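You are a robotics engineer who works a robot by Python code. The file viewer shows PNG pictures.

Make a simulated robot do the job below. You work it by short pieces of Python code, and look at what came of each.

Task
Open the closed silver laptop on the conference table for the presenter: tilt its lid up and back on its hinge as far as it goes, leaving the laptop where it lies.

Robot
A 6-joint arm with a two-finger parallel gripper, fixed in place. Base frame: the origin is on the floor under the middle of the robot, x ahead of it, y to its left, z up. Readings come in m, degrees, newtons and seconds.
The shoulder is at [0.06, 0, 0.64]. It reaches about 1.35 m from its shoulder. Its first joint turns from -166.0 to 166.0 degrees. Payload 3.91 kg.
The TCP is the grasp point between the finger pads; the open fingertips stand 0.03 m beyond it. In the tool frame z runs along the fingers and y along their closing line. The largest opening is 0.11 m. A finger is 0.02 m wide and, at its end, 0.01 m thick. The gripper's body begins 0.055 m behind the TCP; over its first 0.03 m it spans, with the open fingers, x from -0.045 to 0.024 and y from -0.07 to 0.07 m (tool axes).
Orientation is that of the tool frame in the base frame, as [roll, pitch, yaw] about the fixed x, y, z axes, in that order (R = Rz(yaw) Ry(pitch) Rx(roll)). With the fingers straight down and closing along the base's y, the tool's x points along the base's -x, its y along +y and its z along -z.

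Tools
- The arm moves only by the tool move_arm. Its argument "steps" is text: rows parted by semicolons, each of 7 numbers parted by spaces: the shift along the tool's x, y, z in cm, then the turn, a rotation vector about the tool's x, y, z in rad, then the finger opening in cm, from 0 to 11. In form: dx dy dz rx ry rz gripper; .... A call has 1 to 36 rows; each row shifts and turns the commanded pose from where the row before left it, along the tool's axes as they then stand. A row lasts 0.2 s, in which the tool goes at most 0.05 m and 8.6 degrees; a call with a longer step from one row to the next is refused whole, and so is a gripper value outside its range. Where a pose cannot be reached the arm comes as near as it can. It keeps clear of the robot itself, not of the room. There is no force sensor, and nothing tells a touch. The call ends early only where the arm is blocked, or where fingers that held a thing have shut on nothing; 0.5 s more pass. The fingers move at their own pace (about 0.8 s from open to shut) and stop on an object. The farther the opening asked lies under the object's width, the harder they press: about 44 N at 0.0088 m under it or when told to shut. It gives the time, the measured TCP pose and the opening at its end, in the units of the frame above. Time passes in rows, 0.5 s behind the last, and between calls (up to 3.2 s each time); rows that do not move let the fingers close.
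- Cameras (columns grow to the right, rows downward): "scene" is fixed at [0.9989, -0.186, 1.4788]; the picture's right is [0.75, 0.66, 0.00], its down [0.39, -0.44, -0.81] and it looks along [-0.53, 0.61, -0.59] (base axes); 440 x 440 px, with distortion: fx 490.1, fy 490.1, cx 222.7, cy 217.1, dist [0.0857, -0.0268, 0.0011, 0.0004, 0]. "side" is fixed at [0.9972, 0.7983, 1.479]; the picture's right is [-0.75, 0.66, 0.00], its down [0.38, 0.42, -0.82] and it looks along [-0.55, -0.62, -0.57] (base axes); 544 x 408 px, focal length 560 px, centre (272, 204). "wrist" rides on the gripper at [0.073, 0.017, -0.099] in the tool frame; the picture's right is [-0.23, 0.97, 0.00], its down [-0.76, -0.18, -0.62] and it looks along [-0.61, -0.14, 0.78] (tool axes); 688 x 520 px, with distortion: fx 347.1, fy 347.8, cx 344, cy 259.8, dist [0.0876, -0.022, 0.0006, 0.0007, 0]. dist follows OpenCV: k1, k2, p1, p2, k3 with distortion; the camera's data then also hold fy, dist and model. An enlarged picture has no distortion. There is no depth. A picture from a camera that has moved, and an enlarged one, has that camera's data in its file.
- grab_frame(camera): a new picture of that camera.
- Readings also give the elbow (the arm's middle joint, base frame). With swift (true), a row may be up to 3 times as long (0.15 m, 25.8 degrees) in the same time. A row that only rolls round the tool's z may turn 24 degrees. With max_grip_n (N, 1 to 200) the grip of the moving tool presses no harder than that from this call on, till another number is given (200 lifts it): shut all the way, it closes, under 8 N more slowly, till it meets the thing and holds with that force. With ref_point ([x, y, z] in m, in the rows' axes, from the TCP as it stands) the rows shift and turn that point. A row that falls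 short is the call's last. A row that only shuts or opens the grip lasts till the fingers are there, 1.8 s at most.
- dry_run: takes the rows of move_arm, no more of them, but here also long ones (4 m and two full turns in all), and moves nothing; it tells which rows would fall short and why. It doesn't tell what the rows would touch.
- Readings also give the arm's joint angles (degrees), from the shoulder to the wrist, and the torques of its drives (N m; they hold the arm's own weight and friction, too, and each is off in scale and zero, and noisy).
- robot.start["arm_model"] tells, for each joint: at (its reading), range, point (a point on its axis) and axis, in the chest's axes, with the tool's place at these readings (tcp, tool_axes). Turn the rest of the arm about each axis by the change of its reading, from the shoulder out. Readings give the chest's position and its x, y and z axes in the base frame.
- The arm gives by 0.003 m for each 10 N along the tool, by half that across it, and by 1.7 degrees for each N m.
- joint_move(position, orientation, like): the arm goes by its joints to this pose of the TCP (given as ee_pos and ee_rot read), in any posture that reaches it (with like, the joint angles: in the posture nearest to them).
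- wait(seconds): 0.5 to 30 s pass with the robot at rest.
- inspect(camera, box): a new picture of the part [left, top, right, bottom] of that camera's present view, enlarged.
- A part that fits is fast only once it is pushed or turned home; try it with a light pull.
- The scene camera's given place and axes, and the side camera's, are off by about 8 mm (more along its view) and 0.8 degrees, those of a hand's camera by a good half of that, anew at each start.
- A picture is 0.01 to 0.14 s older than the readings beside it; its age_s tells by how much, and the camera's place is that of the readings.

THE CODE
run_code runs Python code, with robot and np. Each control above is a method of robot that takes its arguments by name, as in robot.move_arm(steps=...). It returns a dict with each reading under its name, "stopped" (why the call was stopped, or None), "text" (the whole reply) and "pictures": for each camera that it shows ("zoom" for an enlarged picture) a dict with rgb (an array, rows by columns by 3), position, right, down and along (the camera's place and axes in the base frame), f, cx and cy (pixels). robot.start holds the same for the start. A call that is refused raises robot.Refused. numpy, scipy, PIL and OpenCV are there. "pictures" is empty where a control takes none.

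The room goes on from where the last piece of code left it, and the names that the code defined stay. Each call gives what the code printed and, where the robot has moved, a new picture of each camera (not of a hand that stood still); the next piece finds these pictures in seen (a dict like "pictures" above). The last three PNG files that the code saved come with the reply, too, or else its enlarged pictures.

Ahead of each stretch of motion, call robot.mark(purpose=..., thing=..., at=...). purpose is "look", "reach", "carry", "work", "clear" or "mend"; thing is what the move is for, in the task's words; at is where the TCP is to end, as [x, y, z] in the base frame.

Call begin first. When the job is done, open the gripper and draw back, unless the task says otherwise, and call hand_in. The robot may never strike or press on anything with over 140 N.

Request:
begin()

```text
The code runs in /workdir/runs/start0.
time: 0.0
ee_pos: [0.3655, 0.4694, 1.1834]
ee_rot: [-179.9, -0.2, -180.0]
finger_gap: 0.1099
joint angles: [-57.0, -1.6, 0.0, 79.8, 0.0, 101.7, 57.0]
joint torques: [-1.97, -24.32, 0.08, -22.15, 0.18, -0.27, -0.29]
elbow: [0.075, 0.0259, 1.2351]
chest position: [0.0612, 0.0001, 0.6388]
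chest axes: [[1.0, 0.0002, -0.002], [-0.0002, 1.0, -0.0016], [0.002, 0.0016, 1.0]]
at 0 s; pictures: scene, wrist, side
```

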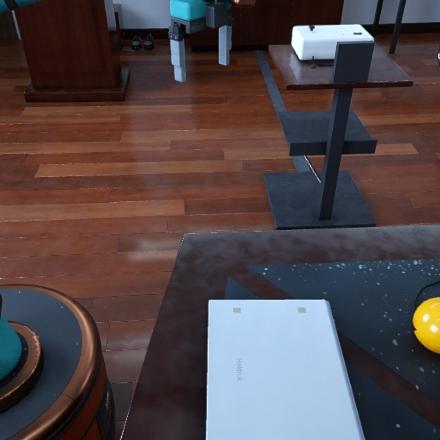

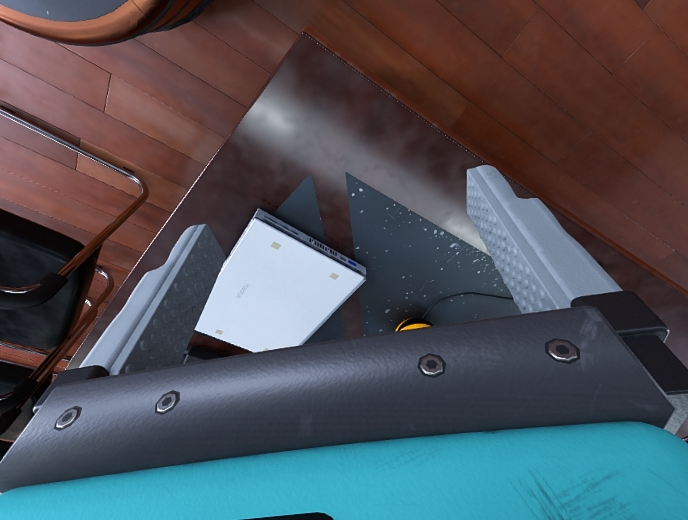

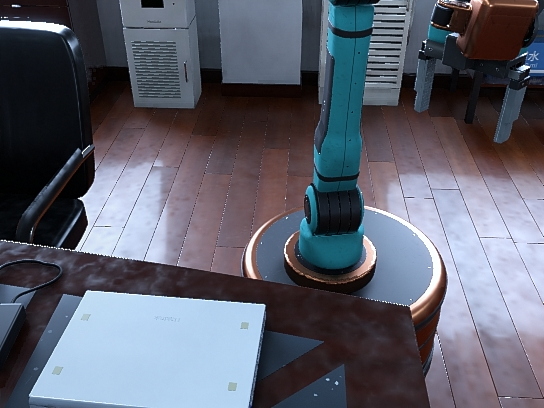

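```python
print(robot.start['text'])
print(robot.start['arm_model'])
for k,p in robot.start['pictures'].items():
    print(k,{a:b for a,b in p.items() if a!='rgb'})
from PIL import Image
a=robot.inspect(camera='scene',box=[180,250,400,440])
b=robot.inspect(camera='side',box=[0,240,300,408])
c=robot.inspect(camera='wrist',box=[180,190,390,370])
```

```text
time: 0.0
ee_pos: [0.3655, 0.4694, 1.1834]
ee_rot: [-179.9, -0.2, -180.0]
finger_gap: 0.1099
joint angles: [-57.0, -1.6, 0.0, 79.8, 0.0, 101.7, 57.0]
joint torques: [-1.97, -24.32, 0.08, -22.15, 0.18, -0.27, -0.29]
elbow: [0.075, 0.0259, 1.2351]
chest position: [0.0612, 0.0001, 0.6388]
chest axes: [[1.0, 0.0002, -0.002], [-0.0002, 1.0, -0.0016], [0.002, 0.0016, 1.0]]
{'at': [-56.98, -1.56, 0.0, 79.8, -0.03, 101.7, 56.96], 'range': [[-164.0, 164.0], [-84.0, 118.0], [0.0, 0.0], [2.0, 147.0], [-164.0, 164.0], [-115.0, 115.0], [-172.0, 172.0]], 'point': [[-0.001, -0.0008, -0.1494], [-0.0013, -0.001, 0.0006], [-0.0043, -0.0054, 0.1784], [0.0139, 0.0232, 0.5946], [0.1021, 0.1589, 0.6759], [0.3004, 0.4643, 0.7526], [0.3007, 0.4644, 0.6826]], 'axis': [[0.002, 0.0016, -1.0], [-0.8385, 0.545, -0.0008], [0.0, 0.0, 0.0], [-0.8385, 0.545, -0.0008], [0.5331, 0.8205, 0.2061], [-0.8384, 0.5451, -0.0013], [0.003, 0.0021, -1.0]], 'slides': [False, False, False, False, False, False, False], 'tcp': [0.3011, 0.4647, 0.5476], 'tool_axes': [[-1.0, -0.0003, -0.003], [-0.0003, 1.0, 0.0021], [0.003, 0.0021, -1.0]]}
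scene {'position': array([ 0.9989, -0.186 ,  1.4788]), 'right': array([0.7521, 0.6591, 0.    ]), 'down': array([ 0.3865, -0.4411, -0.81  ]), 'along': array([-0.5339,  0.6092, -0.5865]), 'f': 490.1, 'cx': 222.7, 'cy': 217.1, 'fy': 490.1, 'dist': array([ 0.0857, -0.0268,  0.0011,  0.0004,  0.    ]), 'model': 'radial', 'age_s': 0.08}
wrist {'position': array([0.2914, 0.4853, 1.2826]), 'right': array([ 0.2261,  0.9741, -0.0013]), 'down': array([ 0.7625, -0.1761,  0.6225]), 'along': array([ 0.6062, -0.1418, -0.7825]), 'f': 347.1, 'cx': 344.0, 'cy': 259.8, 'fy': 347.8, 'dist': array([ 0.0876, -0.022 ,  0.0006,  0.0007,  0.    ]), 'model': 'radial', 'age_s': 0.025}
side {'position': array([0.9972, 0.7983, 1.479 ]), 'right': array([-0.7486,  0.6631,  0.    ]), 'down': array([ 0.3751,  0.4234, -0.8246]), 'along': array([-0.5468, -0.6173, -0.5657]), 'f': 560.5, 'cx': 272.0, 'cy': 204.0, 'age_s': 0.073}
at 0 s; pictures: 002_zoom.png, 003_zoom.png, 004_zoom.png
```

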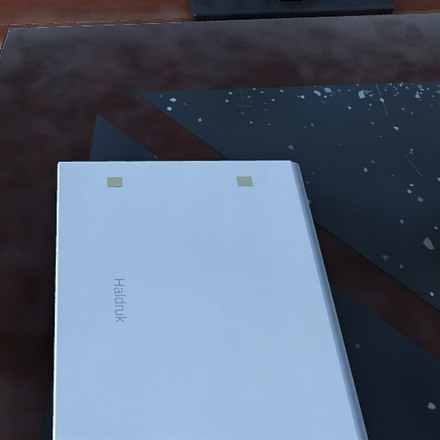

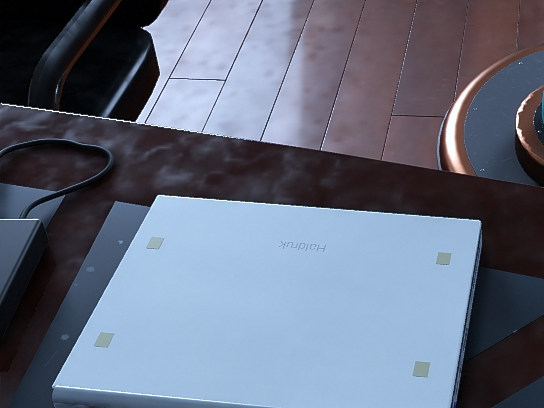

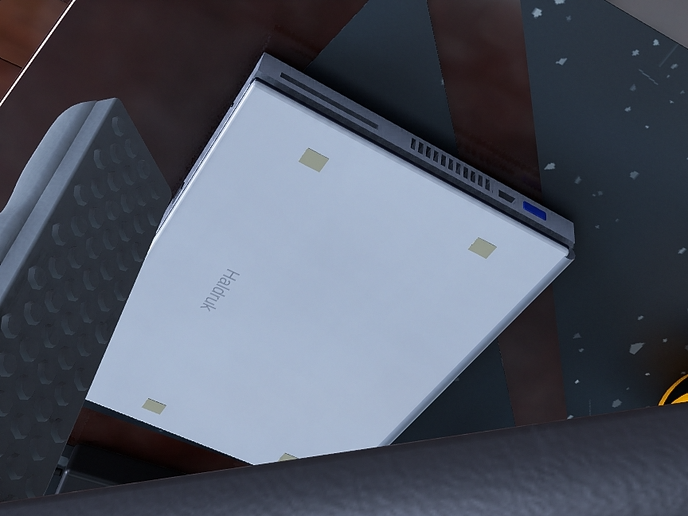

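```python
a=robot.inspect(camera='wrist',box=[230,195,310,255])
b=robot.inspect(camera='wrist',box=[310,235,390,295])
c=robot.inspect(camera='side',box=[200,290,320,408])
for r in (a,b,c):
    print({a:b for a,b in r['pictures']['zoom'].items() if a!='rgb'})
Z=[a,b,c]
```

```text
{'position': array([0.2914, 0.4853, 1.2826]), 'right': array([ 0.2261,  0.9741, -0.0013]), 'down': array([ 0.7625, -0.1761,  0.6225]), 'along': array([ 0.6062, -0.1418, -0.7825]), 'f': 3001.2, 'cx': 979.0, 'cy': 557.4, 'age_s': 0.025}
{'position': array([0.2914, 0.4853, 1.2826]), 'right': array([ 0.2261,  0.9741, -0.0013]), 'down': array([ 0.7625, -0.1761,  0.6225]), 'along': array([ 0.6062, -0.1418, -0.7825]), 'f': 2989.5, 'cx': 292.5, 'cy': 213.5, 'age_s': 0.025}
{'position': array([0.9972, 0.7983, 1.479 ]), 'right': array([-0.7486,  0.6631,  0.    ]), 'down': array([ 0.3751,  0.4234, -0.8246]), 'along': array([-0.5468, -0.6173, -0.5657]), 'f': 1937.9, 'cx': 313.5, 'cy': -297.4, 'age_s': 0.073}
at 0 s; pictures: 005_zoom.png, 006_zoom.png, 007_zoom.png
```

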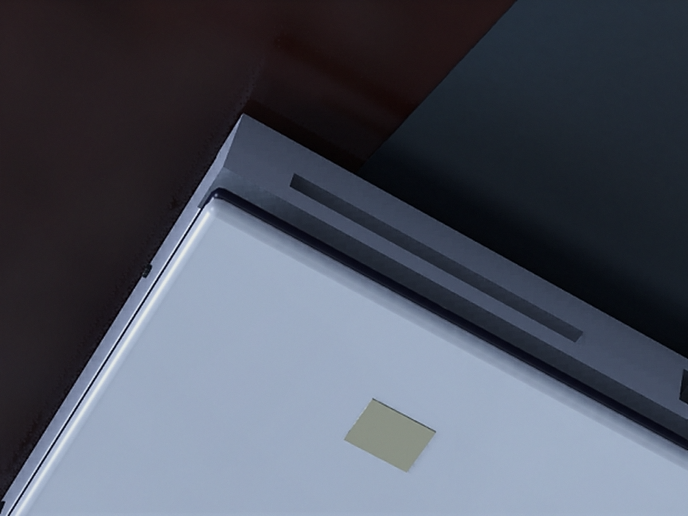

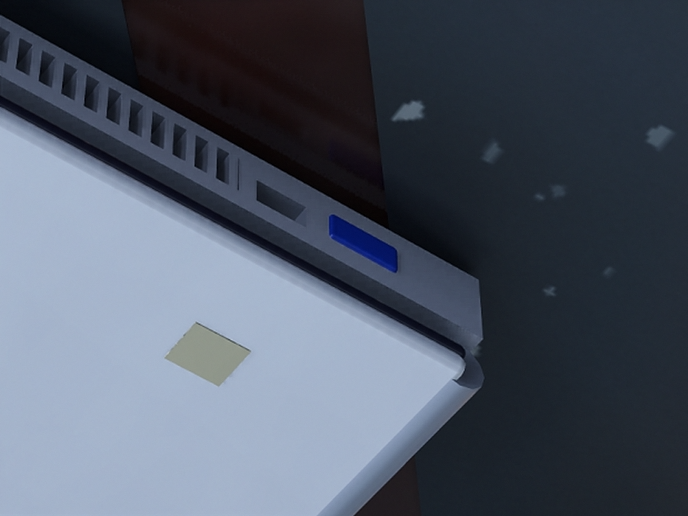

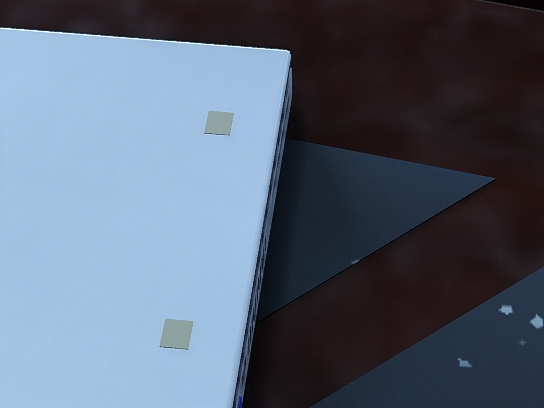

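```python
import cv2
from scipy.spatial.transform import Rotation as Rot
np.set_printoptions(precision=4,suppress=True)
def ray(p,u,v):
    fy=p.get('fy',p['f'])
    if 'dist' in p:
        K=np.array([[p['f'],0,p['cx']],[0,fy,p['cy']],[0,0,1]])
        x,y=cv2.undistortPoints(np.array([[[u,v]]],float),K,np.array(p['dist'])).ravel()
    else:
        x,y=(u-p['cx'])/p['f'],(v-p['cy'])/fy
    d=x*p['right']+y*p['down']+p['along']
    return np.array(p['position']),d/np.linalg.norm(d)
def tri(rs):
    A=sum(np.eye(3)-np.outer(d,d) for o,d in rs);b=sum((np.eye(3)-np.outer(d,d))@o for o,d in rs)
    X=np.linalg.solve(A,b)
    return X,np.array([np.linalg.norm(np.cross(X-o,d)) for o,d in rs])
def onz(r,z):
    o,d=r;return o+d*(z-o[2])/d[2]
def proj(p,X):
    v=np.array(X)-p['position'];x=v@p['right']/(v@p['along']);y=v@p['down']/(v@p['along'])
    if 'dist' in p:
        k1,k2,p1,p2,k3=p['dist'];r=x*x+y*y;s=1+k1*r+k2*r*r
        x,y=x*s+2*p1*x*y+p2*(r+2*x*x),y*s+p1*(r+2*y*y)+2*p2*x*y
    return np.array([p['cx']+p['f']*x,p['cy']+p.get('fy',p['f'])*y])
zs=robot.inspect(camera='scene',box=[180,250,400,440])['pictures']['zoom']
zd=robot.inspect(camera='side',box=[0,240,300,408])['pictures']['zoom']
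zw=robot.inspect(camera='wrist',box=[180,190,390,370])['pictures']['zoom']
pts={'m1':[(zs,114.5,182),(zd,443.5,258.5),(zw,314,160)],
'm2':[(zs,244.5,181.5),(zd,421.5,369.5),(zw,483,248)],
'm3':[(zd,155,243),(zw,154,406)],
'c1':[(zs,58,161.5),(zd,481,220),(zw,256,82)],
'c2':[(zs,290,160.5),(zw,568,250)],
'c3':[(zd,157.5,195),(zw,85,400)],
'mat1':[(zs,97.5,114),(zw,367,-4)],
}
for k,v in pts.items():
    print(k,*tri([ray(*q) for q in v]))
S=robot.start['pictures']
print('table corner',*tri([ray(S['scene'],184,234),ray(S['side'],409,306),ray(S['wrist'],304,32)]))
print('mat tip',*tri([ray(S['scene'],228.5,277),ray(S['side'],324,341.5),ray(S['wrist'],310.5,175)]))
print('mat tip2',*tri([ray(S['scene'],247,266),ray(S['side'],345,364),ray(S['wrist'],345,171)]))
```

```text
m1 [0.6063 0.2981 0.812 ] [0.0059 0.006  0.0056]
m2 [0.6944 0.3772 0.8114] [0.0056 0.005  0.0052]
m3 [0.7917 0.1013 0.8016] [0.0004 0.0004]
c1 [0.5496 0.2841 0.8112] [0.0056 0.0062 0.0053]
c2 [0.7068 0.4289 0.8118] [0.0048 0.0048]
c3 [0.7654 0.0614 0.813 ] [0.0027 0.0027]
mat1 [0.5198 0.3628 0.8029] [0.0102 0.0102]
table corner [0.3383 0.4271 0.7752] [0.0057 0.0068 0.0055]
mat tip [0.5121 0.3841 0.7768] [0.0052 0.0048 0.0052]
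mat tip2 [0.5188 0.4374 0.7749] [0.0056 0.0052 0.0051]
at 0 s; pictures: 008_zoom.png, 009_zoom.png, 010_zoom.png
```

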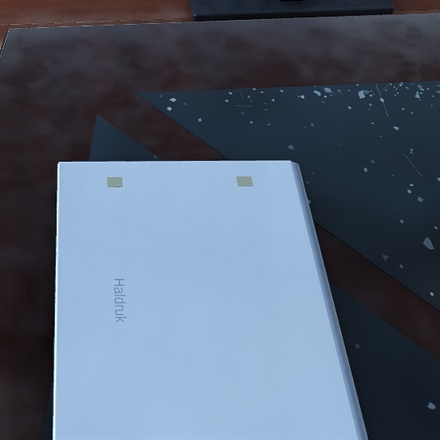

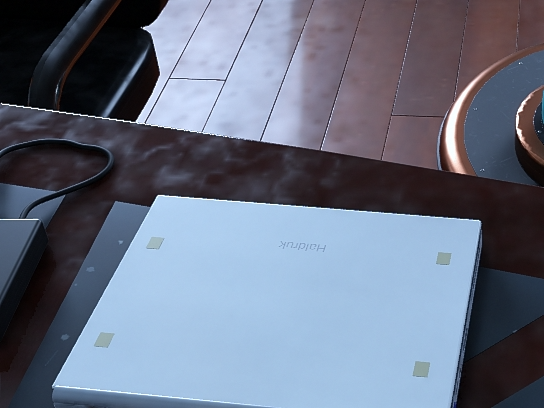

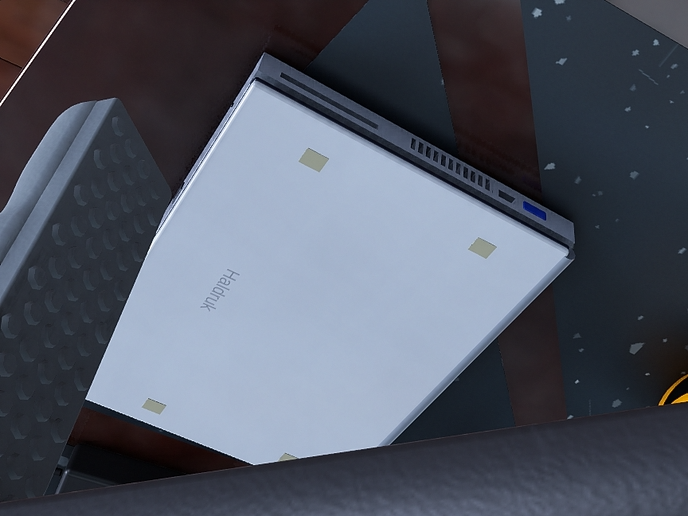

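```python
a=robot.inspect(camera='wrist',box=[205,205,285,285])
b=robot.inspect(camera='scene',box=[180,340,260,420])
c=robot.inspect(camera='side',box=[120,270,220,345])
for r,uv in [('side',(0,240)),('side',(409,306)),('scene',(184,234)),('scene',(120,440)),('scene',(440,224)),('scene',(430,322)),('side',(25,305)),('side',(0,350))]:
    print(r,uv,onz(ray(S[r],*uv),0.775))
```

```text
side (0, 240) [ 0.8158 -0.2394  0.775 ]
side (409, 306) [0.3466 0.4263 0.775 ]
scene (184, 234) [0.3346 0.4348 0.775 ]
scene (120, 440) [0.6154 0.0199 0.775 ]
scene (440, 224) [0.7629 0.8632 0.775 ]
scene (430, 322) [0.8684 0.5492 0.775 ]
side (25, 305) [ 0.85   -0.0229  0.775 ]
side (0, 350) [0.9198 0.0507 0.775 ]
at 0 s; pictures: 011_zoom.png, 012_zoom.png, 013_zoom.png
```

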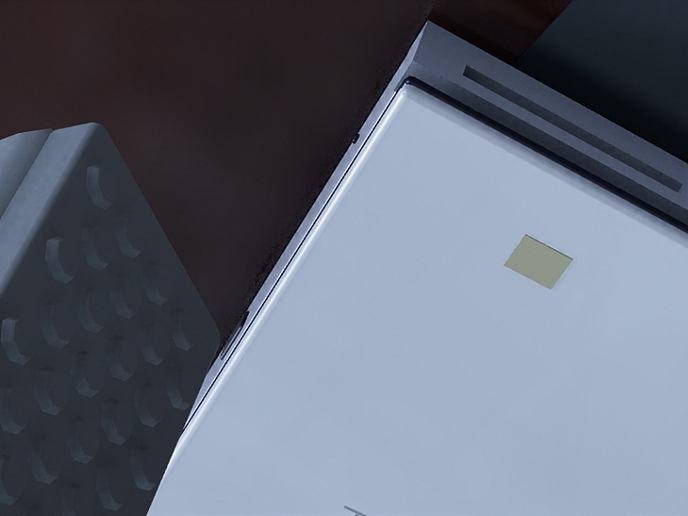

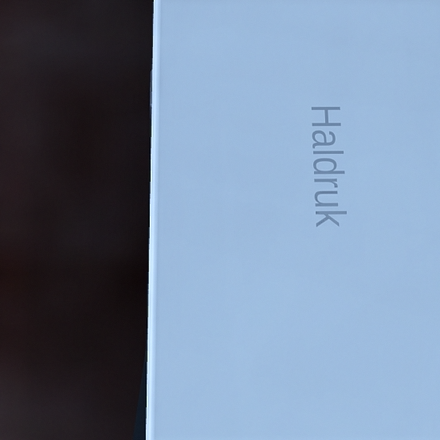

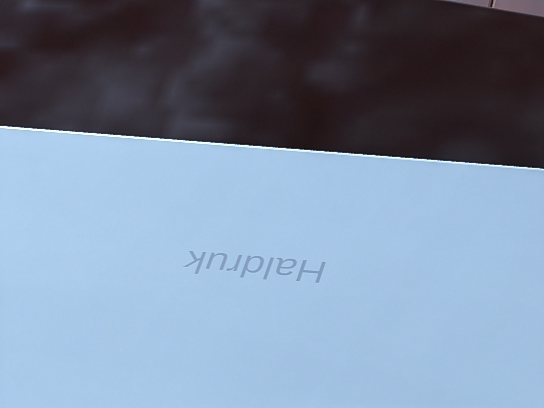

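```python
a=robot.inspect(camera='side',box=[400,0,544,150])
b=robot.inspect(camera='scene',box=[155,0,255,95])
c=robot.inspect(camera='wrist',box=[440,150,660,330])
AM=robot.start['arm_model']
cp=np.array([0.0612,0.0001,0.6388]);cR=np.array([[1.0, 0.0002, -0.002], [-0.0002, 1.0, -0.0016], [0.002, 0.0016, 1.0]]).T
def fk(q):
    R=np.eye(3);t=np.zeros(3);P=[]
    for i in range(7):
        ax=np.array(AM['axis'][i]);p=np.array(AM['point'][i])
        P.append(cp+cR@(R@p+t))
        if np.linalg.norm(ax)<.5: continue
        Ri=Rot.from_rotvec(ax/np.linalg.norm(ax)*np.radians(q[i]-AM['at'][i])).as_matrix()
        t=t+R@(p-Ri@p);R=R@Ri
    return cp+cR@(R@np.array(AM['tcp'])+t),cR@R@np.array(AM['tool_axes']).T,P
from scipy.optimize import least_squares
lo=np.array([r[0] for r in AM['range']])-1e-3;hi=np.array([r[1] for r in AM['range']])+1e-3
def ik(p,R,q0):
    def f(q):
        a,b,_=fk(q);return np.r_[(a-p)*3,Rot.from_matrix(b@R.T).as_rotvec()]
    s=least_squares(f,np.clip(q0,lo+1e-4,hi-1e-4),bounds=(lo,hi));return s.x,np.linalg.norm(s.fun)
print(fk(AM['at'])[:2])
az=np.radians(43.5);U=np.array([np.cos(az),np.sin(az),0]);ZZ=np.array([0,0,1.]);V=np.cross(ZZ,U)
def toolR(th):
    th=np.radians(th);z=np.cos(th)*U-np.sin(th)*ZZ;x=np.sin(th)*U+np.cos(th)*ZZ
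    return np.c_[x,np.cross(z,x),z]
F0=np.array([0.6575,0.1728,0.802]);H0=F0+0.215*U
tip=np.array([0.01,0,0.03])
for q0 in ([0,20,0,130,-80,50,90],[0,20,0,130,80,50,-90],[0,20,0,130,-80,50,-90],[0,20,0,130,80,50,90]):
    print(q0)
    q=np.array(q0,float)
    for P,th in [(F0-0.08*U+0.03*ZZ,25),(F0,25)]+[(H0+0.2*(-np.cos(np.radians(a))*U+np.sin(np.radians(a))*ZZ),t) for a,t in[(30,20),(60,20),(90,30),(120,45),(140,55)]]:
        R=toolR(th);q,e=ik(P-R@tip,R,q);print(q.round(0),round(e,4))
print(robot.start.keys())
```

```text
(array([0.3633, 0.4657, 1.1851]), array([[-1.    , -0.0005,  0.001 ],
       [-0.0005,  1.    ,  0.0005],
       [-0.001 ,  0.0005, -1.    ]]))
[0, 20, 0, 130, -80, 50, 90]
[  5. -11.   0. 140.  94.  43.  59.] 0.0
[ -3.  -3.   0. 137. 106.  38.  51.] 0.0
[ -6.  -6.   0. 129. 102.  36.  61.] 0.0
[-11.  -3.   0. 118.  92.  31.  75.] 0.0
[-16.   4.   0. 103.  57.  28. 112.] 0.0
[-21.  16.   0.  86.  25.  39. 143.] 0.0
[-23.  24.   0.  76.  15.  48. 153.] 0.0
[0, 20, 0, 130, 80, 50, -90]
[  5. -11.   0. 140.  94.  43.  59.] 0.0
[ -3.  -3.   0. 137. 106.  38.  51.] 0.0
[ -6.  -6.   0. 129. 102.  36.  61.] 0.0
[-11.  -3.   0. 118.  92.  31.  75.] 0.0
[-16.   4.   0. 103.  57.  28. 112.] 0.0
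[-21.  16.   0.  86.  25.  39. 143.] 0.0
[-23.  24.   0.  76.  15.  48. 153.] 0.0
[0, 20, 0, 130, -80, 50, -90]
[   5.  -11.    0.  140.  -86.  -43. -121.] 0.0
[  -3.   -3.    0.  137.  -74.  -38. -129.] 0.0
[  -6.   -6.    0.  129.  -78.  -36. -119.] 0.0
[ -11.   -3.    0.  118.  -88.  -31. -105.] 0.0
[ -16.    4.    0.  103. -123.  -28.  -68.] 0.0
[ -21.   16.    0.   86. -155.  -39.  -37.] 0.0
[ -23.   24.    0.   76. -164.  -48.  -28.] 0.0109
[0, 20, 0, 130, 80, 50, 90]
[  5. -11.   0. 140.  94.  43.  59.] 0.0
[ -3.  -3.   0. 137. 106.  38.  51.] 0.0
[ -6.  -6.   0. 129. 102.  36.  61.] 0.0
[-11.  -3.   0. 118.  92.  31.  75.] 0.0
[-16.   4.   0. 103.  57.  28. 112.] 0.0
[-21.  16.   0.  86.  25.  39. 143.] 0.0
[-23.  24.   0.  76.  15.  48. 153.] 0.0
dict_keys(['stopped', 'text', 'time', 'ee_pos', 'ee_rot', 'finger_gap', 'joint angles', 'joint torques', 'elbow', 'chest position', 'chest axes', 'pictures', 'arm_model'])
at 0 s; pictures: 014_zoom.png, 015_zoom.png, 016_zoom.png
```

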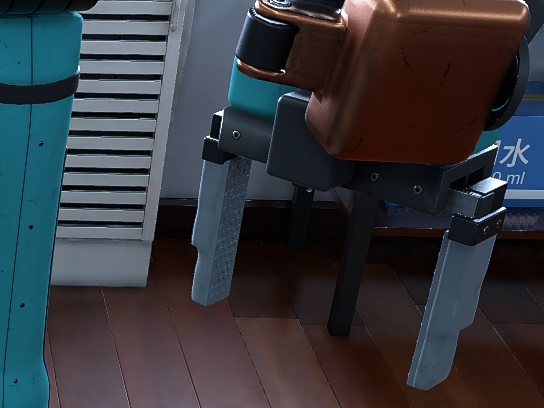

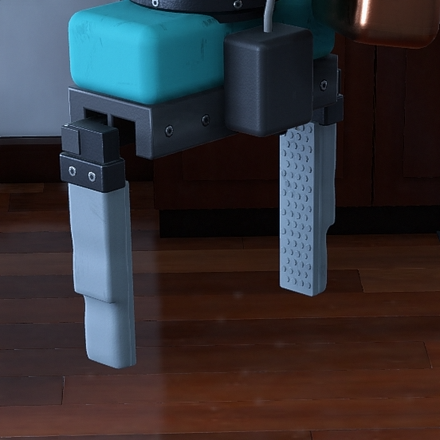

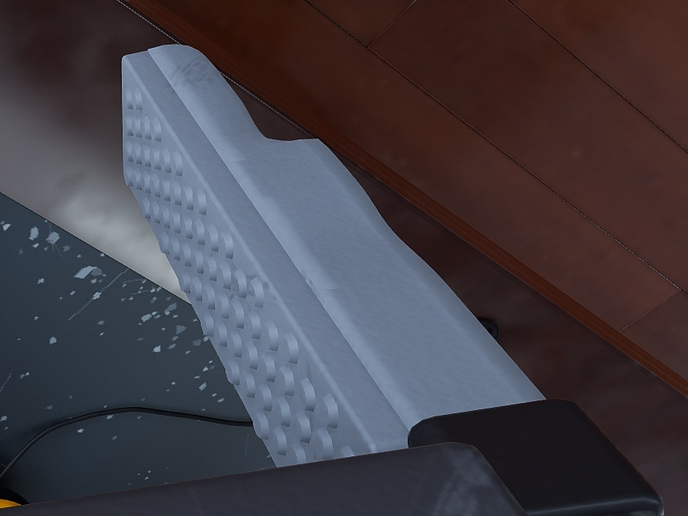

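```python
def toolR(th):
    th=np.radians(th);z=np.cos(th)*U-np.sin(th)*ZZ;x=V
    return np.c_[x,np.cross(z,x),z]
tip=np.array([0,-0.055,0.03])
def pose(r): return np.array(r['ee_pos']),Rot.from_euler('xyz',r['ee_rot'],degrees=True).as_matrix()
def rows(p,R,way,g=11):
    out=[]
    for p2,R2 in way:
        d=R.T@(p2-p)*100;w=Rot.from_matrix(R.T@R2).as_rotvec()
        out.append(' '.join('%.4f'%v for v in d)+' '+' '.join('%.5f'%v for v in w)+' %g'%g);p,R=p2,R2
    return '; '.join(out)
def line(p,R,p2,R2,n,ease=True):
    w=Rot.from_matrix(R.T@R2).as_rotvec();o=[]
    for i in range(1,n+1):
        s=i/n
        if ease: s=(1-np.cos(np.pi*s))/2
        o.append((p+(p2-p)*s,R@Rot.from_rotvec(w*s).as_matrix()))
    return o
last=robot.start
p,R=pose(last)
R1=toolR(25);p1=F0-0.07*U+0.025*ZZ-R1@tip
way=line(p,R,p1,R1,18)
q=np.array(last['joint angles'])
for a,b in way:
    q,e=ik(a,b,q);print(a,(a+b@tip),q.round(0),round(e,4))
print(robot.dry_run(steps=rows(p,R,way))['text'])
```

```text
[0.3673 0.4668 1.1812] [0.367  0.412  1.1508] [-57.  -1.   0.  80.   0. 101.  57.] 0.0
[0.3727 0.4589 1.1745] [0.3718 0.4049 1.1429] [-56.  -3.   0.  82.   0.  99.  57.] 0.0
[0.3815 0.4461 1.1637] [0.3797 0.3934 1.1299] [-54.  -4.   0.  85.   1.  95.  57.] 0.0
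[0.3934 0.4288 1.149 ] [0.3906 0.378  1.1124] [-51.  -6.   0.  89.   2.  90.  56.] 0.0
[0.4081 0.4073 1.1309] [0.4042 0.3592 1.0909] [-48.  -9.   0.  93.   3.  84.  56.] 0.0
[0.4251 0.3825 1.1099] [0.4202 0.3379 1.0663] [-45. -11.   0.  98.   5.  77.  55.] 0.0
[0.4439 0.3551 1.0867] [0.4383 0.3146 1.0393] [-40. -14.   0. 103.   8.  70.  52.] 0.0
[0.464  0.3258 1.062 ] [0.4579 0.2901 1.0109] [-35. -16.   0. 108.  12.  63.  49.] 0.0
[0.4847 0.2956 1.0365] [0.4787 0.2652 0.982 ] [-29. -17.   0. 113.  18.  55.  44.] 0.0
[0.5054 0.2655 1.0109] [0.4999 0.2406 0.9537] [-24. -18.   0. 118.  25.  49.  37.] 0.0
[0.5254 0.2362 0.9862] [0.5209 0.2169 0.9268] [-18. -19.   0. 122.  35.  43.  29.] 0.0
[0.5443 0.2088 0.963 ] [0.5409 0.1948 0.902 ] [-13. -18.   0. 126.  46.  39.  18.] 0.0
[0.5613 0.184  0.942 ] [0.5594 0.1748 0.8801] [ -9. -17.   0. 128.  58.  37.   7.] 0.0
[0.576  0.1625 0.9239] [0.5755 0.1575 0.8615] [ -5. -16.   0. 131.  69.  37.  -3.] 0.0
[0.5879 0.1452 0.9092] [0.5888 0.1435 0.8466] [ -3. -14.   0. 132.  78.  37. -11.] 0.0
[0.5967 0.1324 0.8984] [0.5986 0.1331 0.8358] [ -1. -13.   0. 133.  84.  38. -17.] 0.0
[0.6021 0.1245 0.8918] [0.6047 0.1268 0.8292] [  0. -12.   0. 134.  88.  39. -20.] 0.0
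[0.6039 0.1219 0.8895] [0.6067 0.1246 0.827 ] [  1. -12.   0. 134.  89.  39. -21.] 0.0
every row is in reach
at 0 s; pictures: scene, wrist, side
```

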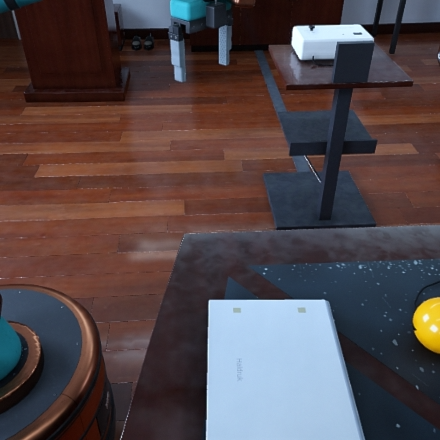

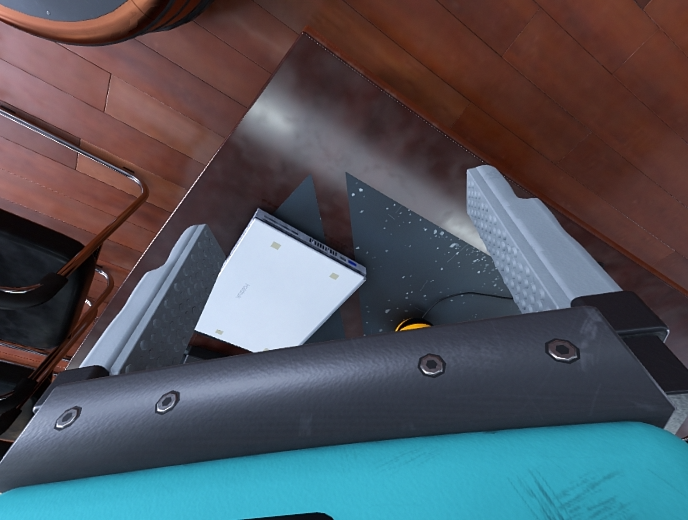

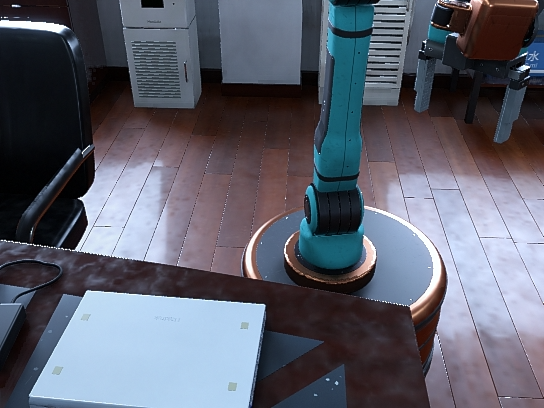

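```python
robot.mark(purpose='reach',thing='laptop lid',at=p1.tolist())
last=robot.move_arm(steps=rows(p,R,way));print(last['text']);cmd=(p1,R1);A1=last
```

```text
time: 4.8
ee_pos: [0.6032, 0.1206, 0.8919]
ee_rot: [114.8, 0.1, 133.3]
finger_gap: 0.1099
joint angles: [1.0, -12.4, 0.0, 134.3, 89.0, 39.4, -21.0]
joint torques: [-2.62, -12.87, 1.9, -23.48, 0.74, 0.11, -0.19]
elbow: [-0.0216, 0.0006, 1.2299]
joints allow a turn about the tool's z of: [190.0, -150.0]
chest position: [0.0616, 0.0002, 0.6406]
chest axes: [[1.0, 0.0, -0.0018], [0.0, 1.0, -0.0001], [0.0018, 0.0001, 1.0]]
at 5 s; pictures: scene, wrist, side
```

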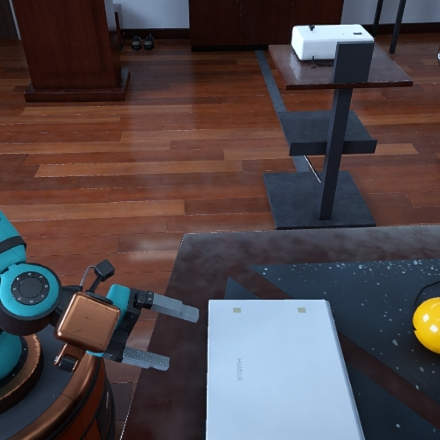

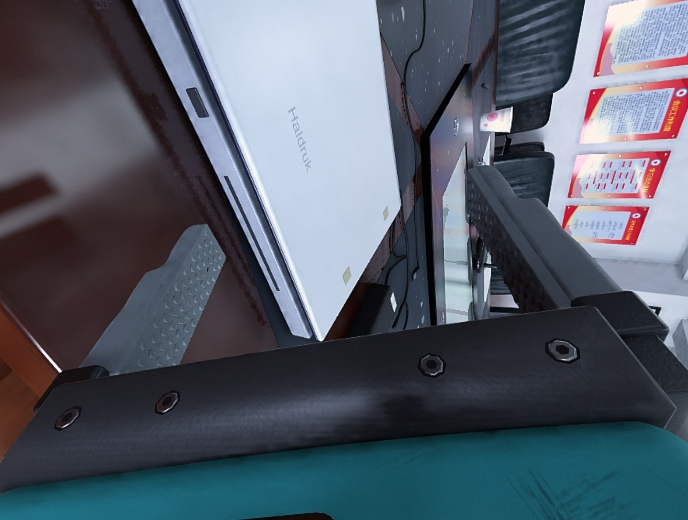

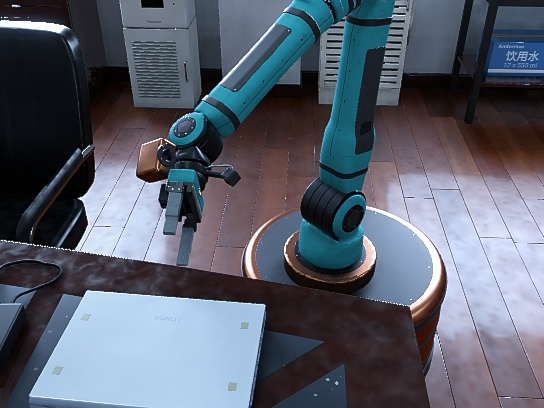

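```python
w1=robot.inspect(camera='wrist',box=[130,20,290,160])['pictures']['zoom']
w2=robot.inspect(camera='wrist',box=[170,150,330,290])['pictures']['zoom']
w3=robot.inspect(camera='wrist',box=[250,260,370,350])['pictures']['zoom']
W1=seen['wrist'];SE1=dict(seen)
for w in (w1,w2,w3,W1):print({a:b for a,b in w.items() if a!='rgb'})
```

```text
{'position': array([0.4938, 0.1176, 0.9493]), 'right': array([0.4518, 0.1161, 0.8846]), 'down': array([ 0.0564, -0.9932,  0.1016]), 'along': array([ 0.8904,  0.0039, -0.4552]), 'f': 1329.0, 'cx': 840.8, 'cy': 885.5, 'age_s': 0.028}
{'position': array([0.4938, 0.1176, 0.9493]), 'right': array([0.4518, 0.1161, 0.8846]), 'down': array([ 0.0564, -0.9932,  0.1016]), 'along': array([ 0.8904,  0.0039, -0.4552]), 'f': 1289.8, 'cx': 686.9, 'cy': 404.0, 'age_s': 0.028}
{'position': array([0.4938, 0.1176, 0.9493]), 'right': array([0.4518, 0.1161, 0.8846]), 'down': array([ 0.0564, -0.9932,  0.1016]), 'along': array([ 0.8904,  0.0039, -0.4552]), 'f': 1999.5, 'cx': 538.1, 'cy': -0.0, 'age_s': 0.028}
{'position': array([0.4938, 0.1176, 0.9493]), 'right': array([0.4518, 0.1161, 0.8846]), 'down': array([ 0.0564, -0.9932,  0.1016]), 'along': array([ 0.8904,  0.0039, -0.4552]), 'f': 347.1, 'cx': 344.0, 'cy': 259.8, 'fy': 347.8, 'dist': array([ 0.0876, -0.022 ,  0.0006,  0.0007,  0.    ]), 'model': 'radial', 'age_s': 0.028}
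at 5 s; pictures: 021_zoom.png, 022_zoom.png, 023_zoom.png
```

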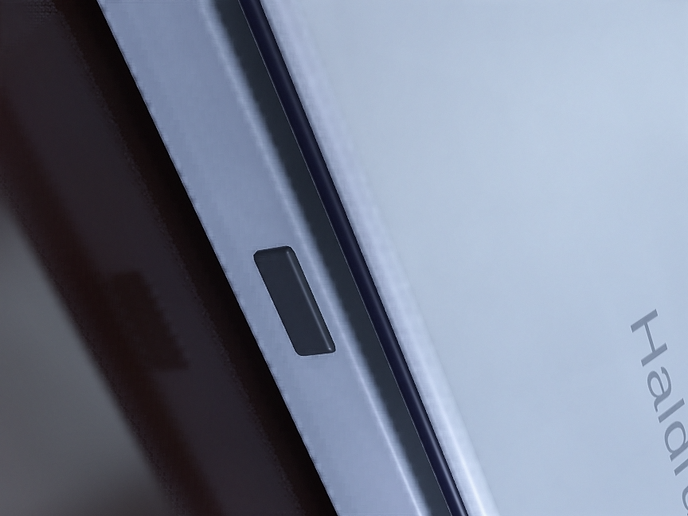

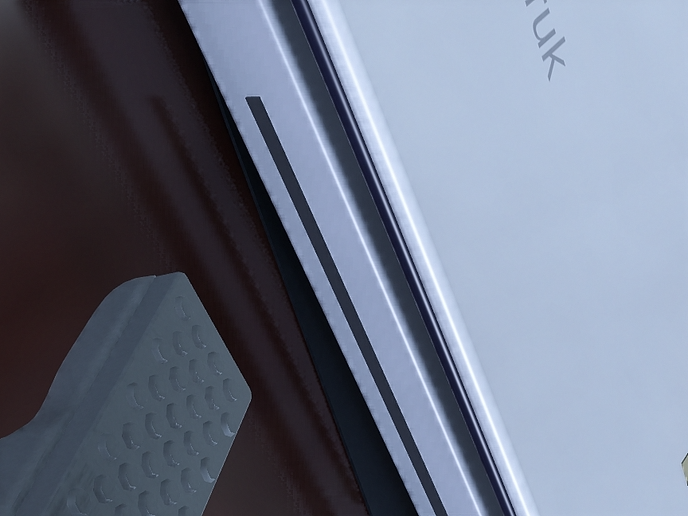

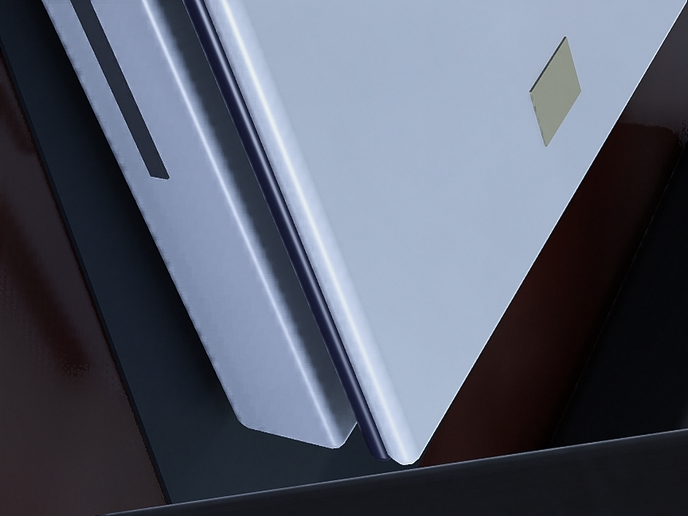

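```python
p,R=pose(last)
for s in (1,-1):
  for x in (.01,-.01):
    X=p+R@np.array([x,s*.055,.03]);print(s,x,X,proj(W1,X),proj(w2,X),proj(S['scene'],X),proj(S['side'],X))
s1=robot.inspect(camera='scene',box=[140,290,230,380])['pictures']['zoom']
d1=robot.inspect(camera='side',box=[130,200,230,275])['pictures']['zoom']
w4=robot.inspect(camera='wrist',box=[270,95,530,291])['pictures']['zoom']
for s in (1,-1):
  for x in (.01,-.01):
    X=p+R@np.array([x,s*.055,.03]);print(s,x,proj(s1,X),proj(d1,X),proj(w4,X))
```

```text
1 0.01 [0.6329 0.1624 0.9292] [477.6282 156.8273] [1174.0209   29.0572] [191.9507 318.2702] [179.5244 233.4718]
1 -0.01 [0.6466 0.1479 0.9293] [476.9137 202.825 ] [1173.6034  195.5961] [191.7274 328.7253] [167.3262 232.7753]
-1 0.01 [0.5994 0.1307 0.8294] [209.6432 214.3672] [193.8939 237.55  ] [165.0968 362.8868] [190.5167 262.3505]
-1 -0.01 [0.6132 0.1161 0.8294] [230.1899 251.1914] [267.4929 372.2655] [164.2864 373.6326] [179.4554 261.6775]
1 0.01 [253.7661 140.2849] [269.4523 182.1204] [550.7368 162.1179]
1 -0.01 [252.7865 190.9575] [203.0968 178.3315] [550.4355 282.3028]
-1 0.01 [123.6594 355.1077] [329.248  339.2145] [-156.5839  312.5793]
-1 -0.01 [120.0162 406.5461] [269.0773 335.5533] [-103.4703  409.7984]
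at 5 s; pictures: 024_zoom.png, 025_zoom.png, 026_zoom.png
```

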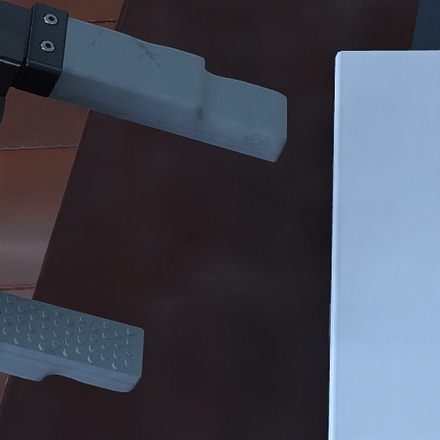

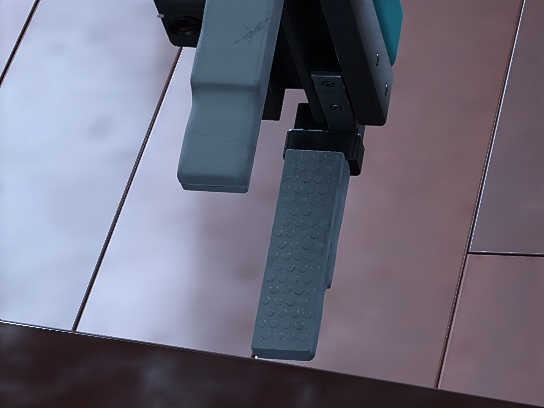

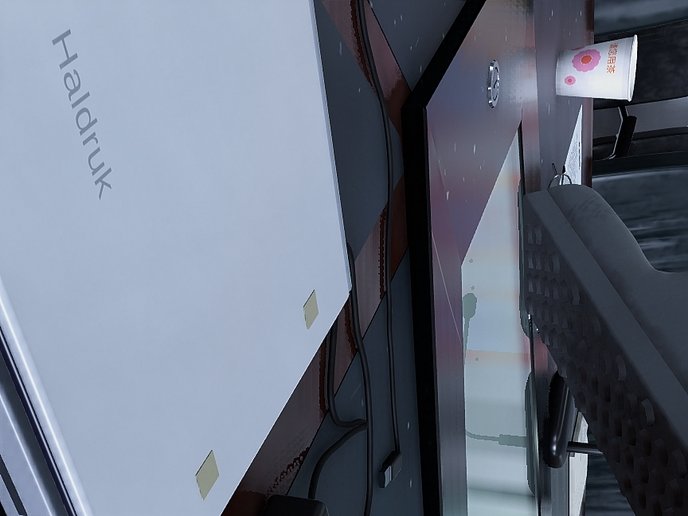

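```python
d0=robot.inspect(camera='side',box=[400,0,544,150])['pictures']['zoom']
s0=robot.inspect(camera='scene',box=[155,0,255,95])['pictures']['zoom']
w5=robot.inspect(camera='wrist',box=[440,150,540,226])['pictures']['zoom']
P0=pose(robot.start);P1=pose(A1)
def adj(p,c):
    M=np.c_[p['right'],p['down'],p['along']];M2=M@Rot.from_rotvec(c[3:]).as_matrix()
    q=dict(p);q['position']=p['position']+M@c[:3];q['right'],q['down'],q['along']=M2.T;return q
# cam idx 0 scene 1 side 2 wrist
fo=[(P1,-1,1,2,w2,183,271),(P1,-1,1,0,s1,144,328),(P1,-1,1,1,d1,310,351),
(P1,-1,-1,2,w2,252,394),(P1,-1,-1,0,s1,141,377),(P1,-1,-1,1,d1,253,347.5),
(P1,1,1,2,w4,524,193),(P1,1,1,1,d1,246,192),(P1,1,-1,0,s1,277,162),(P1,1,-1,1,d1,183,189),
(P0,1,1,0,s0,280,287),(P0,1,-1,0,s0,313,296),(P0,-1,-1,1,d0,208,306),(P0,-1,1,1,d0,227,298)]
po={'m1':[(0,zs,114.5,182),(1,zd,443.5,258.5),(2,Z[0]['pictures']['zoom'],390.5,435.5)],
'm2':[(0,zs,244.5,181.5),(1,zd,421.5,369.5),(2,Z[1]['pictures']['zoom'],208,354)],
'm3':[(1,zd,155,243),(2,zw,154,406),(2,w3,555.5,91)],
'm4':[(1,zd,104,340),(2,w4,311,309)],
'H':[(0,zs,119,279),(2,w4,61,35),(1,zd,325,249.5),(2,zw,234.5,271)],
'k':[(0,zs,120.5,322),(2,w4,104,194),(1,zd,279.5,245),(2,zw,207,309)],
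'tc':[(0,S['scene'],184,234),(1,S['side'],409,306),(2,S['wrist'],304,32)],
'mt':[(0,S['scene'],228.5,277),(1,S['side'],324,341.5),(2,S['wrist'],310.5,175)],
}
def BA():
    names=list(po)
    x0=np.r_[np.zeros(18),0.0095,0.03,np.concatenate([tri([ray(*o[1:]) for o in po[n]])[0] for n in names])]
    def res(x):
        C=x[:18].reshape(3,6);hw,tz=x[18:20];X=x[20:].reshape(-1,3);r=[]
        for (p,R),s,sx,ci,pic,u,v in fo:
            Y=p+R@np.array([sx*hw,s*.055,tz]);dist=np.linalg.norm(Y-pic['position'])
            r+=list((proj(adj(pic,C[ci]),Y)-[u,v])/pic['f']*dist/(0.0004 if ci==2 else 0.001))
        for n,Y in zip(names,X):
            for ci,pic,u,v in po[n]:
                dist=np.linalg.norm(Y-pic['position'])
                r+=list((proj(adj(pic,C[ci]),Y)-[u,v])/pic['f']*dist/(0.002 if n in('tc','mt') else 0.0008))
        for ci in range(3):
            k=.55 if ci==2 else 1
            r+=list(C[ci,:3]/(.006*k))+list(C[ci,3:]/(np.radians(.6)*k))
        r+=[(hw-.0097)/.0005,(tz-.03)/.0007]
        zl=[Y[2] for n,Y in zip(names,X) if n in('m1','m2','m3','m4','H','k')]
        r+=list((zl-np.mean(zl))/.0007)
        return np.array(r)
    s=least_squares(res,x0,x_scale=0.01)
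    print('rms',np.sqrt(np.mean(s.fun**2)),np.abs(s.fun).max());print(s.x[:18].reshape(3,6),s.x[18:20])
    D=dict(zip(names,s.x[20:].reshape(-1,3)))
    for n in names:print(n,D[n])
    return s.x[:18].reshape(3,6),D,s
C,D,s=BA();print(s.fun.round(1))
```

```text
rms 0.480929823571769 1.8155590822779535
[[-0.0052  0.0037 -0.0109 -0.0026 -0.0015 -0.0031]
 [ 0.0057  0.     -0.0072  0.0041  0.002   0.0033]
 [ 0.0027 -0.0037 -0.0035 -0.004   0.0004 -0.0018]] [0.0095 0.03  ]
m1 [0.603  0.2965 0.8071]
m2 [0.6921 0.3767 0.8068]
m3 [0.7874 0.1068 0.8072]
m4 [0.8691 0.1804 0.8071]
H [0.6761 0.2158 0.807 ]
k [0.7038 0.1842 0.807 ]
tc [0.3313 0.4272 0.7683]
mt [0.5077 0.3837 0.7711]
[ 0.1 -0.2  0.2 -0.2 -0.6 -0.1  0.3 -0.   0.1 -0.5 -0.6  0.  -0.1  0.4
  0.3  0.8 -0.9  0.1  0.3  0.7  0.2 -0.3 -0.3  0.  -0.3  0.5  1.5 -1.
 -0.   0.2  0.  -0.2  0.2 -0.   0.1 -0.1 -0.3 -0.5  0.5 -0.1  0.3  0.3
  0.1  0.1 -0.1  0.4  0.1  0.1 -0.   0.1  0.3  0.3 -0.7 -0.6 -0.4 -0.5
 -0.   0.4  0.1  0.6  0.2 -0.8  0.1 -0.  -0.6  0.1  0.1  0.   0.2  0.
 -0.2  0.1  0.1 -0.3 -0.8 -0.1  0.3 -0.6 -0.9  0.6 -1.8 -0.3 -0.1 -0.3
  1.   0.  -1.2  0.4  0.2  0.3  0.8 -1.1 -1.1 -0.7  0.1 -0.3 -0.3 -0.1
  0.  -0.3  0.2  0.1 -0.  -0. ]
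at 5 s; pictures: 027_zoom.png, 028_zoom.png, 029_zoom.png
```

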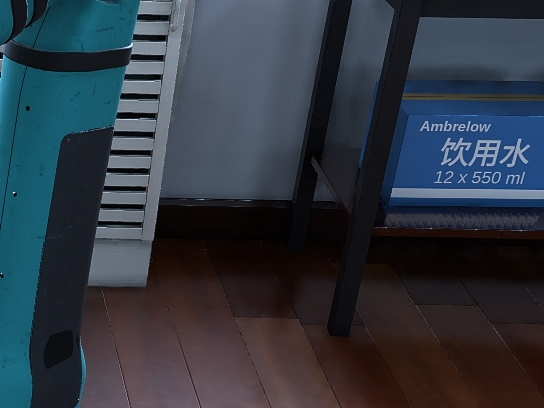

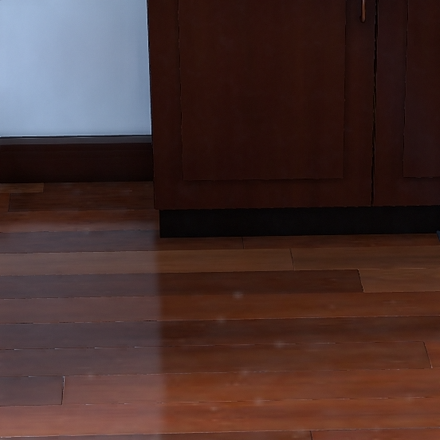

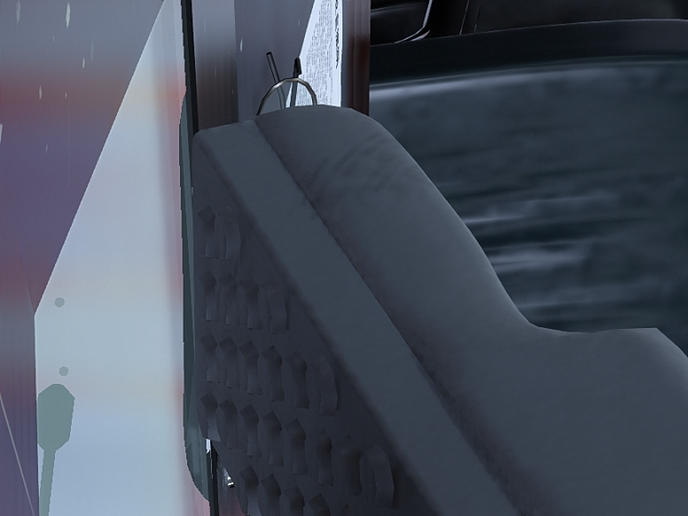

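```python
def R_(ci,pic,u,v): return ray(adj(pic,C[ci]),u,v)
zt=0.807
fe=[onz(R_(1,zd,157.5,195),zt-.0005),onz(R_(1,zd,480,219.5),zt-.0005),onz(R_(0,s1,335.5,55),zt-.002),onz(R_(0,s1,328.5,438),zt-.002)]
for f in fe:print(f)
for a,b in((0,1),(3,2)):
    d=fe[b]-fe[a];print(np.degrees(np.arctan2(d[1],d[0]))-90)
d=D['m1']-D['m3'];print(np.degrees(np.arctan2(d[1],d[0]))-90)
# bezel lower silhouette in the wrist view
e=[onz(R_(2,w1,238,0),.798),onz(R_(2,w1,455,516),.798),onz(R_(2,w3,183,0),.798),onz(R_(2,w3,358,421),.798)]
d=e[0]-e[3];print(np.degrees(np.arctan2(d[1],d[0]))-90)
az=np.radians(43.2);U=np.array([np.cos(az),np.sin(az),0]);V=np.cross(ZZ,U)
O=(fe[0]+fe[1])/2;O[2]=0
def L(X): return np.array([(X-O)@U,(X-O)@V,X[2]])
for f in fe+e:print(L(f))
def onu(r,u):
    o,d=r;return o+d*(u-(o-O)@U)/(d@U)
def onv(r,v):
    o,d=r;return o+d*(v-(o-O)@V)/(d@V)
print('front profile (u=-.001)')
for n,uv in [('base bottom',(222,270)),('base top',(316,270)),('bezel low',(352,270)),('bezel top',(369,270)),('lid top',(397,270)),('btn',(254,251)),('btn',(290,247)),('btn',(334,350)),('btn',(299,355))]:
    print(n,L(onu(R_(2,w1,*uv),-.001)))
print('right end')
for n,uv in [('base bottom',(243,426)),('base top',(339,447)),('bezel low',(374,457)),('bezel top',(387,459)),('lid top',(413,464))]:
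    print(n,L(onu(R_(2,w3,*uv),-.001)),L(onv(R_(2,w3,*uv),-.155)))
z0=Z[0]['pictures']['zoom'];z1=Z[1]['pictures']['zoom']
print('left end')
for n,pic,uv in [('base bottom',z0,(243,114)),('base top',z0,(223,168)),('bezel low',z0,(217,188)),('lid top',z0,(212,213)),('rear base bottom',z1,(478,280)),('rear base top',z1,(482,341)),('barrel centre',z1,(462,372)),('barrel rear',z1,(483,380))]:
    print(n,L(onu(R_(2,pic,*uv),-.001)),L(onv(R_(2,pic,*uv),.156)))
print('rear',L(onz(R_(0,zs,290,160.5),zt)),L(onz(R_(0,zs,299,164),.80)),L(onz(R_(0,zs,368,440),.80)),L(onz(R_(1,zd,53,386),zt)))
```

```text
[0.7561 0.0481 0.8065]
[0.546  0.2809 0.8065]
[0.5462 0.281  0.805 ]
[0.6623 0.1519 0.805 ]
42.07488959855368
41.9633183649444
44.18332435939993
42.05998666380626
[-0.0031 -0.1568  0.8065]
[0.0031 0.1568 0.8065]
[0.0033 0.1566 0.805 ]
[-0.0004 -0.0169  0.805 ]
[0.0035 0.0775 0.798 ]
[0.0027 0.008  0.798 ]
[ 0.0006 -0.0666  0.798 ]
[-0.001  -0.1491  0.798 ]
front profile (u=-.001)
base bottom [-0.001   0.0484  0.7779]
base top [-0.001   0.0466  0.7959]
bezel low [-0.001   0.0459  0.8024]
bezel top [-0.001   0.0456  0.8054]
lid top [-0.001   0.0451  0.8103]
btn [-0.001   0.0501  0.7859]
btn [-0.001   0.0499  0.793 ]
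btn [-0.001   0.0358  0.7925]
btn [-0.001   0.0356  0.7851]
right end
base bottom [-0.001  -0.1582  0.7732] [-0.003  -0.155   0.7757]
base top [-0.001  -0.1574  0.7917] [-0.0025 -0.155   0.7934]
bezel low [-0.001  -0.1578  0.798 ] [-0.0027 -0.155   0.7999]
bezel top [-0.001  -0.1575  0.8005] [-0.0025 -0.155   0.8021]
lid top [-0.001  -0.1571  0.8053] [-0.0023 -0.155   0.8066]
left end
base bottom [-0.001   0.1857  0.8171] [0.0032 0.156  0.771 ]
base top [-0.001   0.1862  0.8361] [0.0032 0.156  0.7911]
bezel low [-0.001   0.1879  0.845 ] [0.0035 0.156  0.798 ]
lid top [-0.001   0.1927  0.8592] [0.0043 0.156  0.8061]
rear base bottom [-0.001   0.4341  1.2039] [0.2257 0.156  0.7782]
rear base top [-0.001   0.4341  1.2071] [0.2256 0.156  0.7986]
barrel centre [-0.001   0.4329  1.2075] [0.2196 0.156  0.8124]
barrel rear [-0.001  0.434  1.209] [0.2252 0.156  0.8115]
rear [0.2223 0.1518 0.807 ] [0.2322 0.1537 0.8   ] [ 0.2256 -0.1214  0.8   ] [ 0.2165 -0.1599  0.807 ]
at 5 s; pictures: none, as the robot has not moved
```

```python
az=np.radians(42.05);U=np.array([np.cos(az),np.sin(az),0]);V=np.cross(ZZ,U)
for f in fe+e:print(L(f))
for uu in (0,.001):
  print('front profile',uu)
  for n,uv in [('base bottom',(222,270)),('base top',(316,270)),('bezel low',(352,270)),('bezel top',(369,270)),('lid top',(397,270))]:
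    print(n,L(onu(R_(2,w1,*uv),uu)))
print('right end')
for n,uv in [('base bottom',(243,426)),('base top',(339,447)),('bezel low',(374,457)),('bezel top',(387,459)),('lid top',(413,464))]:
    print(n,L(onv(R_(2,w3,*uv),-.157)))
print('left end')
for n,pic,uv in [('base bottom',z0,(243,114)),('base top',z0,(223,168)),('bezel low',z0,(217,188)),('lid top',z0,(212,213)),('rear base bottom',z1,(478,280)),('rear base top',z1,(482,341)),('barrel centre',z1,(462,372)),('barrel rear',z1,(483,380))]:
    print(n,L(onv(R_(2,pic,*uv),.157)))
print('rear',L(onz(R_(0,zs,290,160.5),zt)),L(onz(R_(0,zs,299,164),.80)),L(onz(R_(0,zs,368,440),.80)),L(onz(R_(1,zd,53,386),zt)))
h1=robot.inspect(camera='scene',box=[295,285,365,355])['pictures']['zoom']
h2=robot.inspect(camera='side',box=[10,348,90,408])['pictures']['zoom']
print('mouse',L(onz(R_(0,S['scene'],413,322),.785)))
```

```text
[ 0.0001 -0.1568  0.8065]
[-0.0001  0.1568  0.8065]
[0.0002 0.1567 0.805 ]
[-0.0001 -0.0169  0.805 ]
[0.002  0.0775 0.798 ]
[0.0026 0.0081 0.798 ]
[ 0.0019 -0.0666  0.798 ]
[ 0.002  -0.1491  0.798 ]
front profile 0
base bottom [0.     0.048  0.7755]
base top [0.     0.0462 0.7938]
bezel low [0.     0.0455 0.8004]
bezel top [-0.      0.0452  0.8035]
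lid top [-0.      0.0447  0.8085]
front profile 0.001
base bottom [0.001  0.0478 0.7743]
base top [0.001  0.046  0.7927]
bezel low [0.001  0.0453 0.7994]
bezel top [0.001  0.045  0.8025]
lid top [0.001  0.0445 0.8075]
right end
base bottom [ 0.0014 -0.157   0.7741]
base top [ 0.0019 -0.157   0.792 ]
bezel low [ 0.0016 -0.157   0.7986]
bezel top [ 0.0019 -0.157   0.8008]
lid top [ 0.0021 -0.157   0.8053]
left end
base bottom [-0.0001  0.157   0.7725]
base top [-0.      0.157   0.7925]
bezel low [0.0002 0.157  0.7994]
lid top [0.001  0.157  0.8075]
rear base bottom [0.2255 0.157  0.7727]
rear base top [0.2254 0.157  0.7934]
barrel centre [0.2193 0.157  0.8075]
barrel rear [0.2249 0.157  0.8064]
rear [0.2192 0.1562 0.807 ] [0.229  0.1584 0.8   ] [ 0.228  -0.1168  0.8   ] [ 0.2197 -0.1555  0.807 ]
mouse [0.3778 0.1214 0.785 ]
at 5 s; pictures: 030_zoom.png, 031_zoom.png
```

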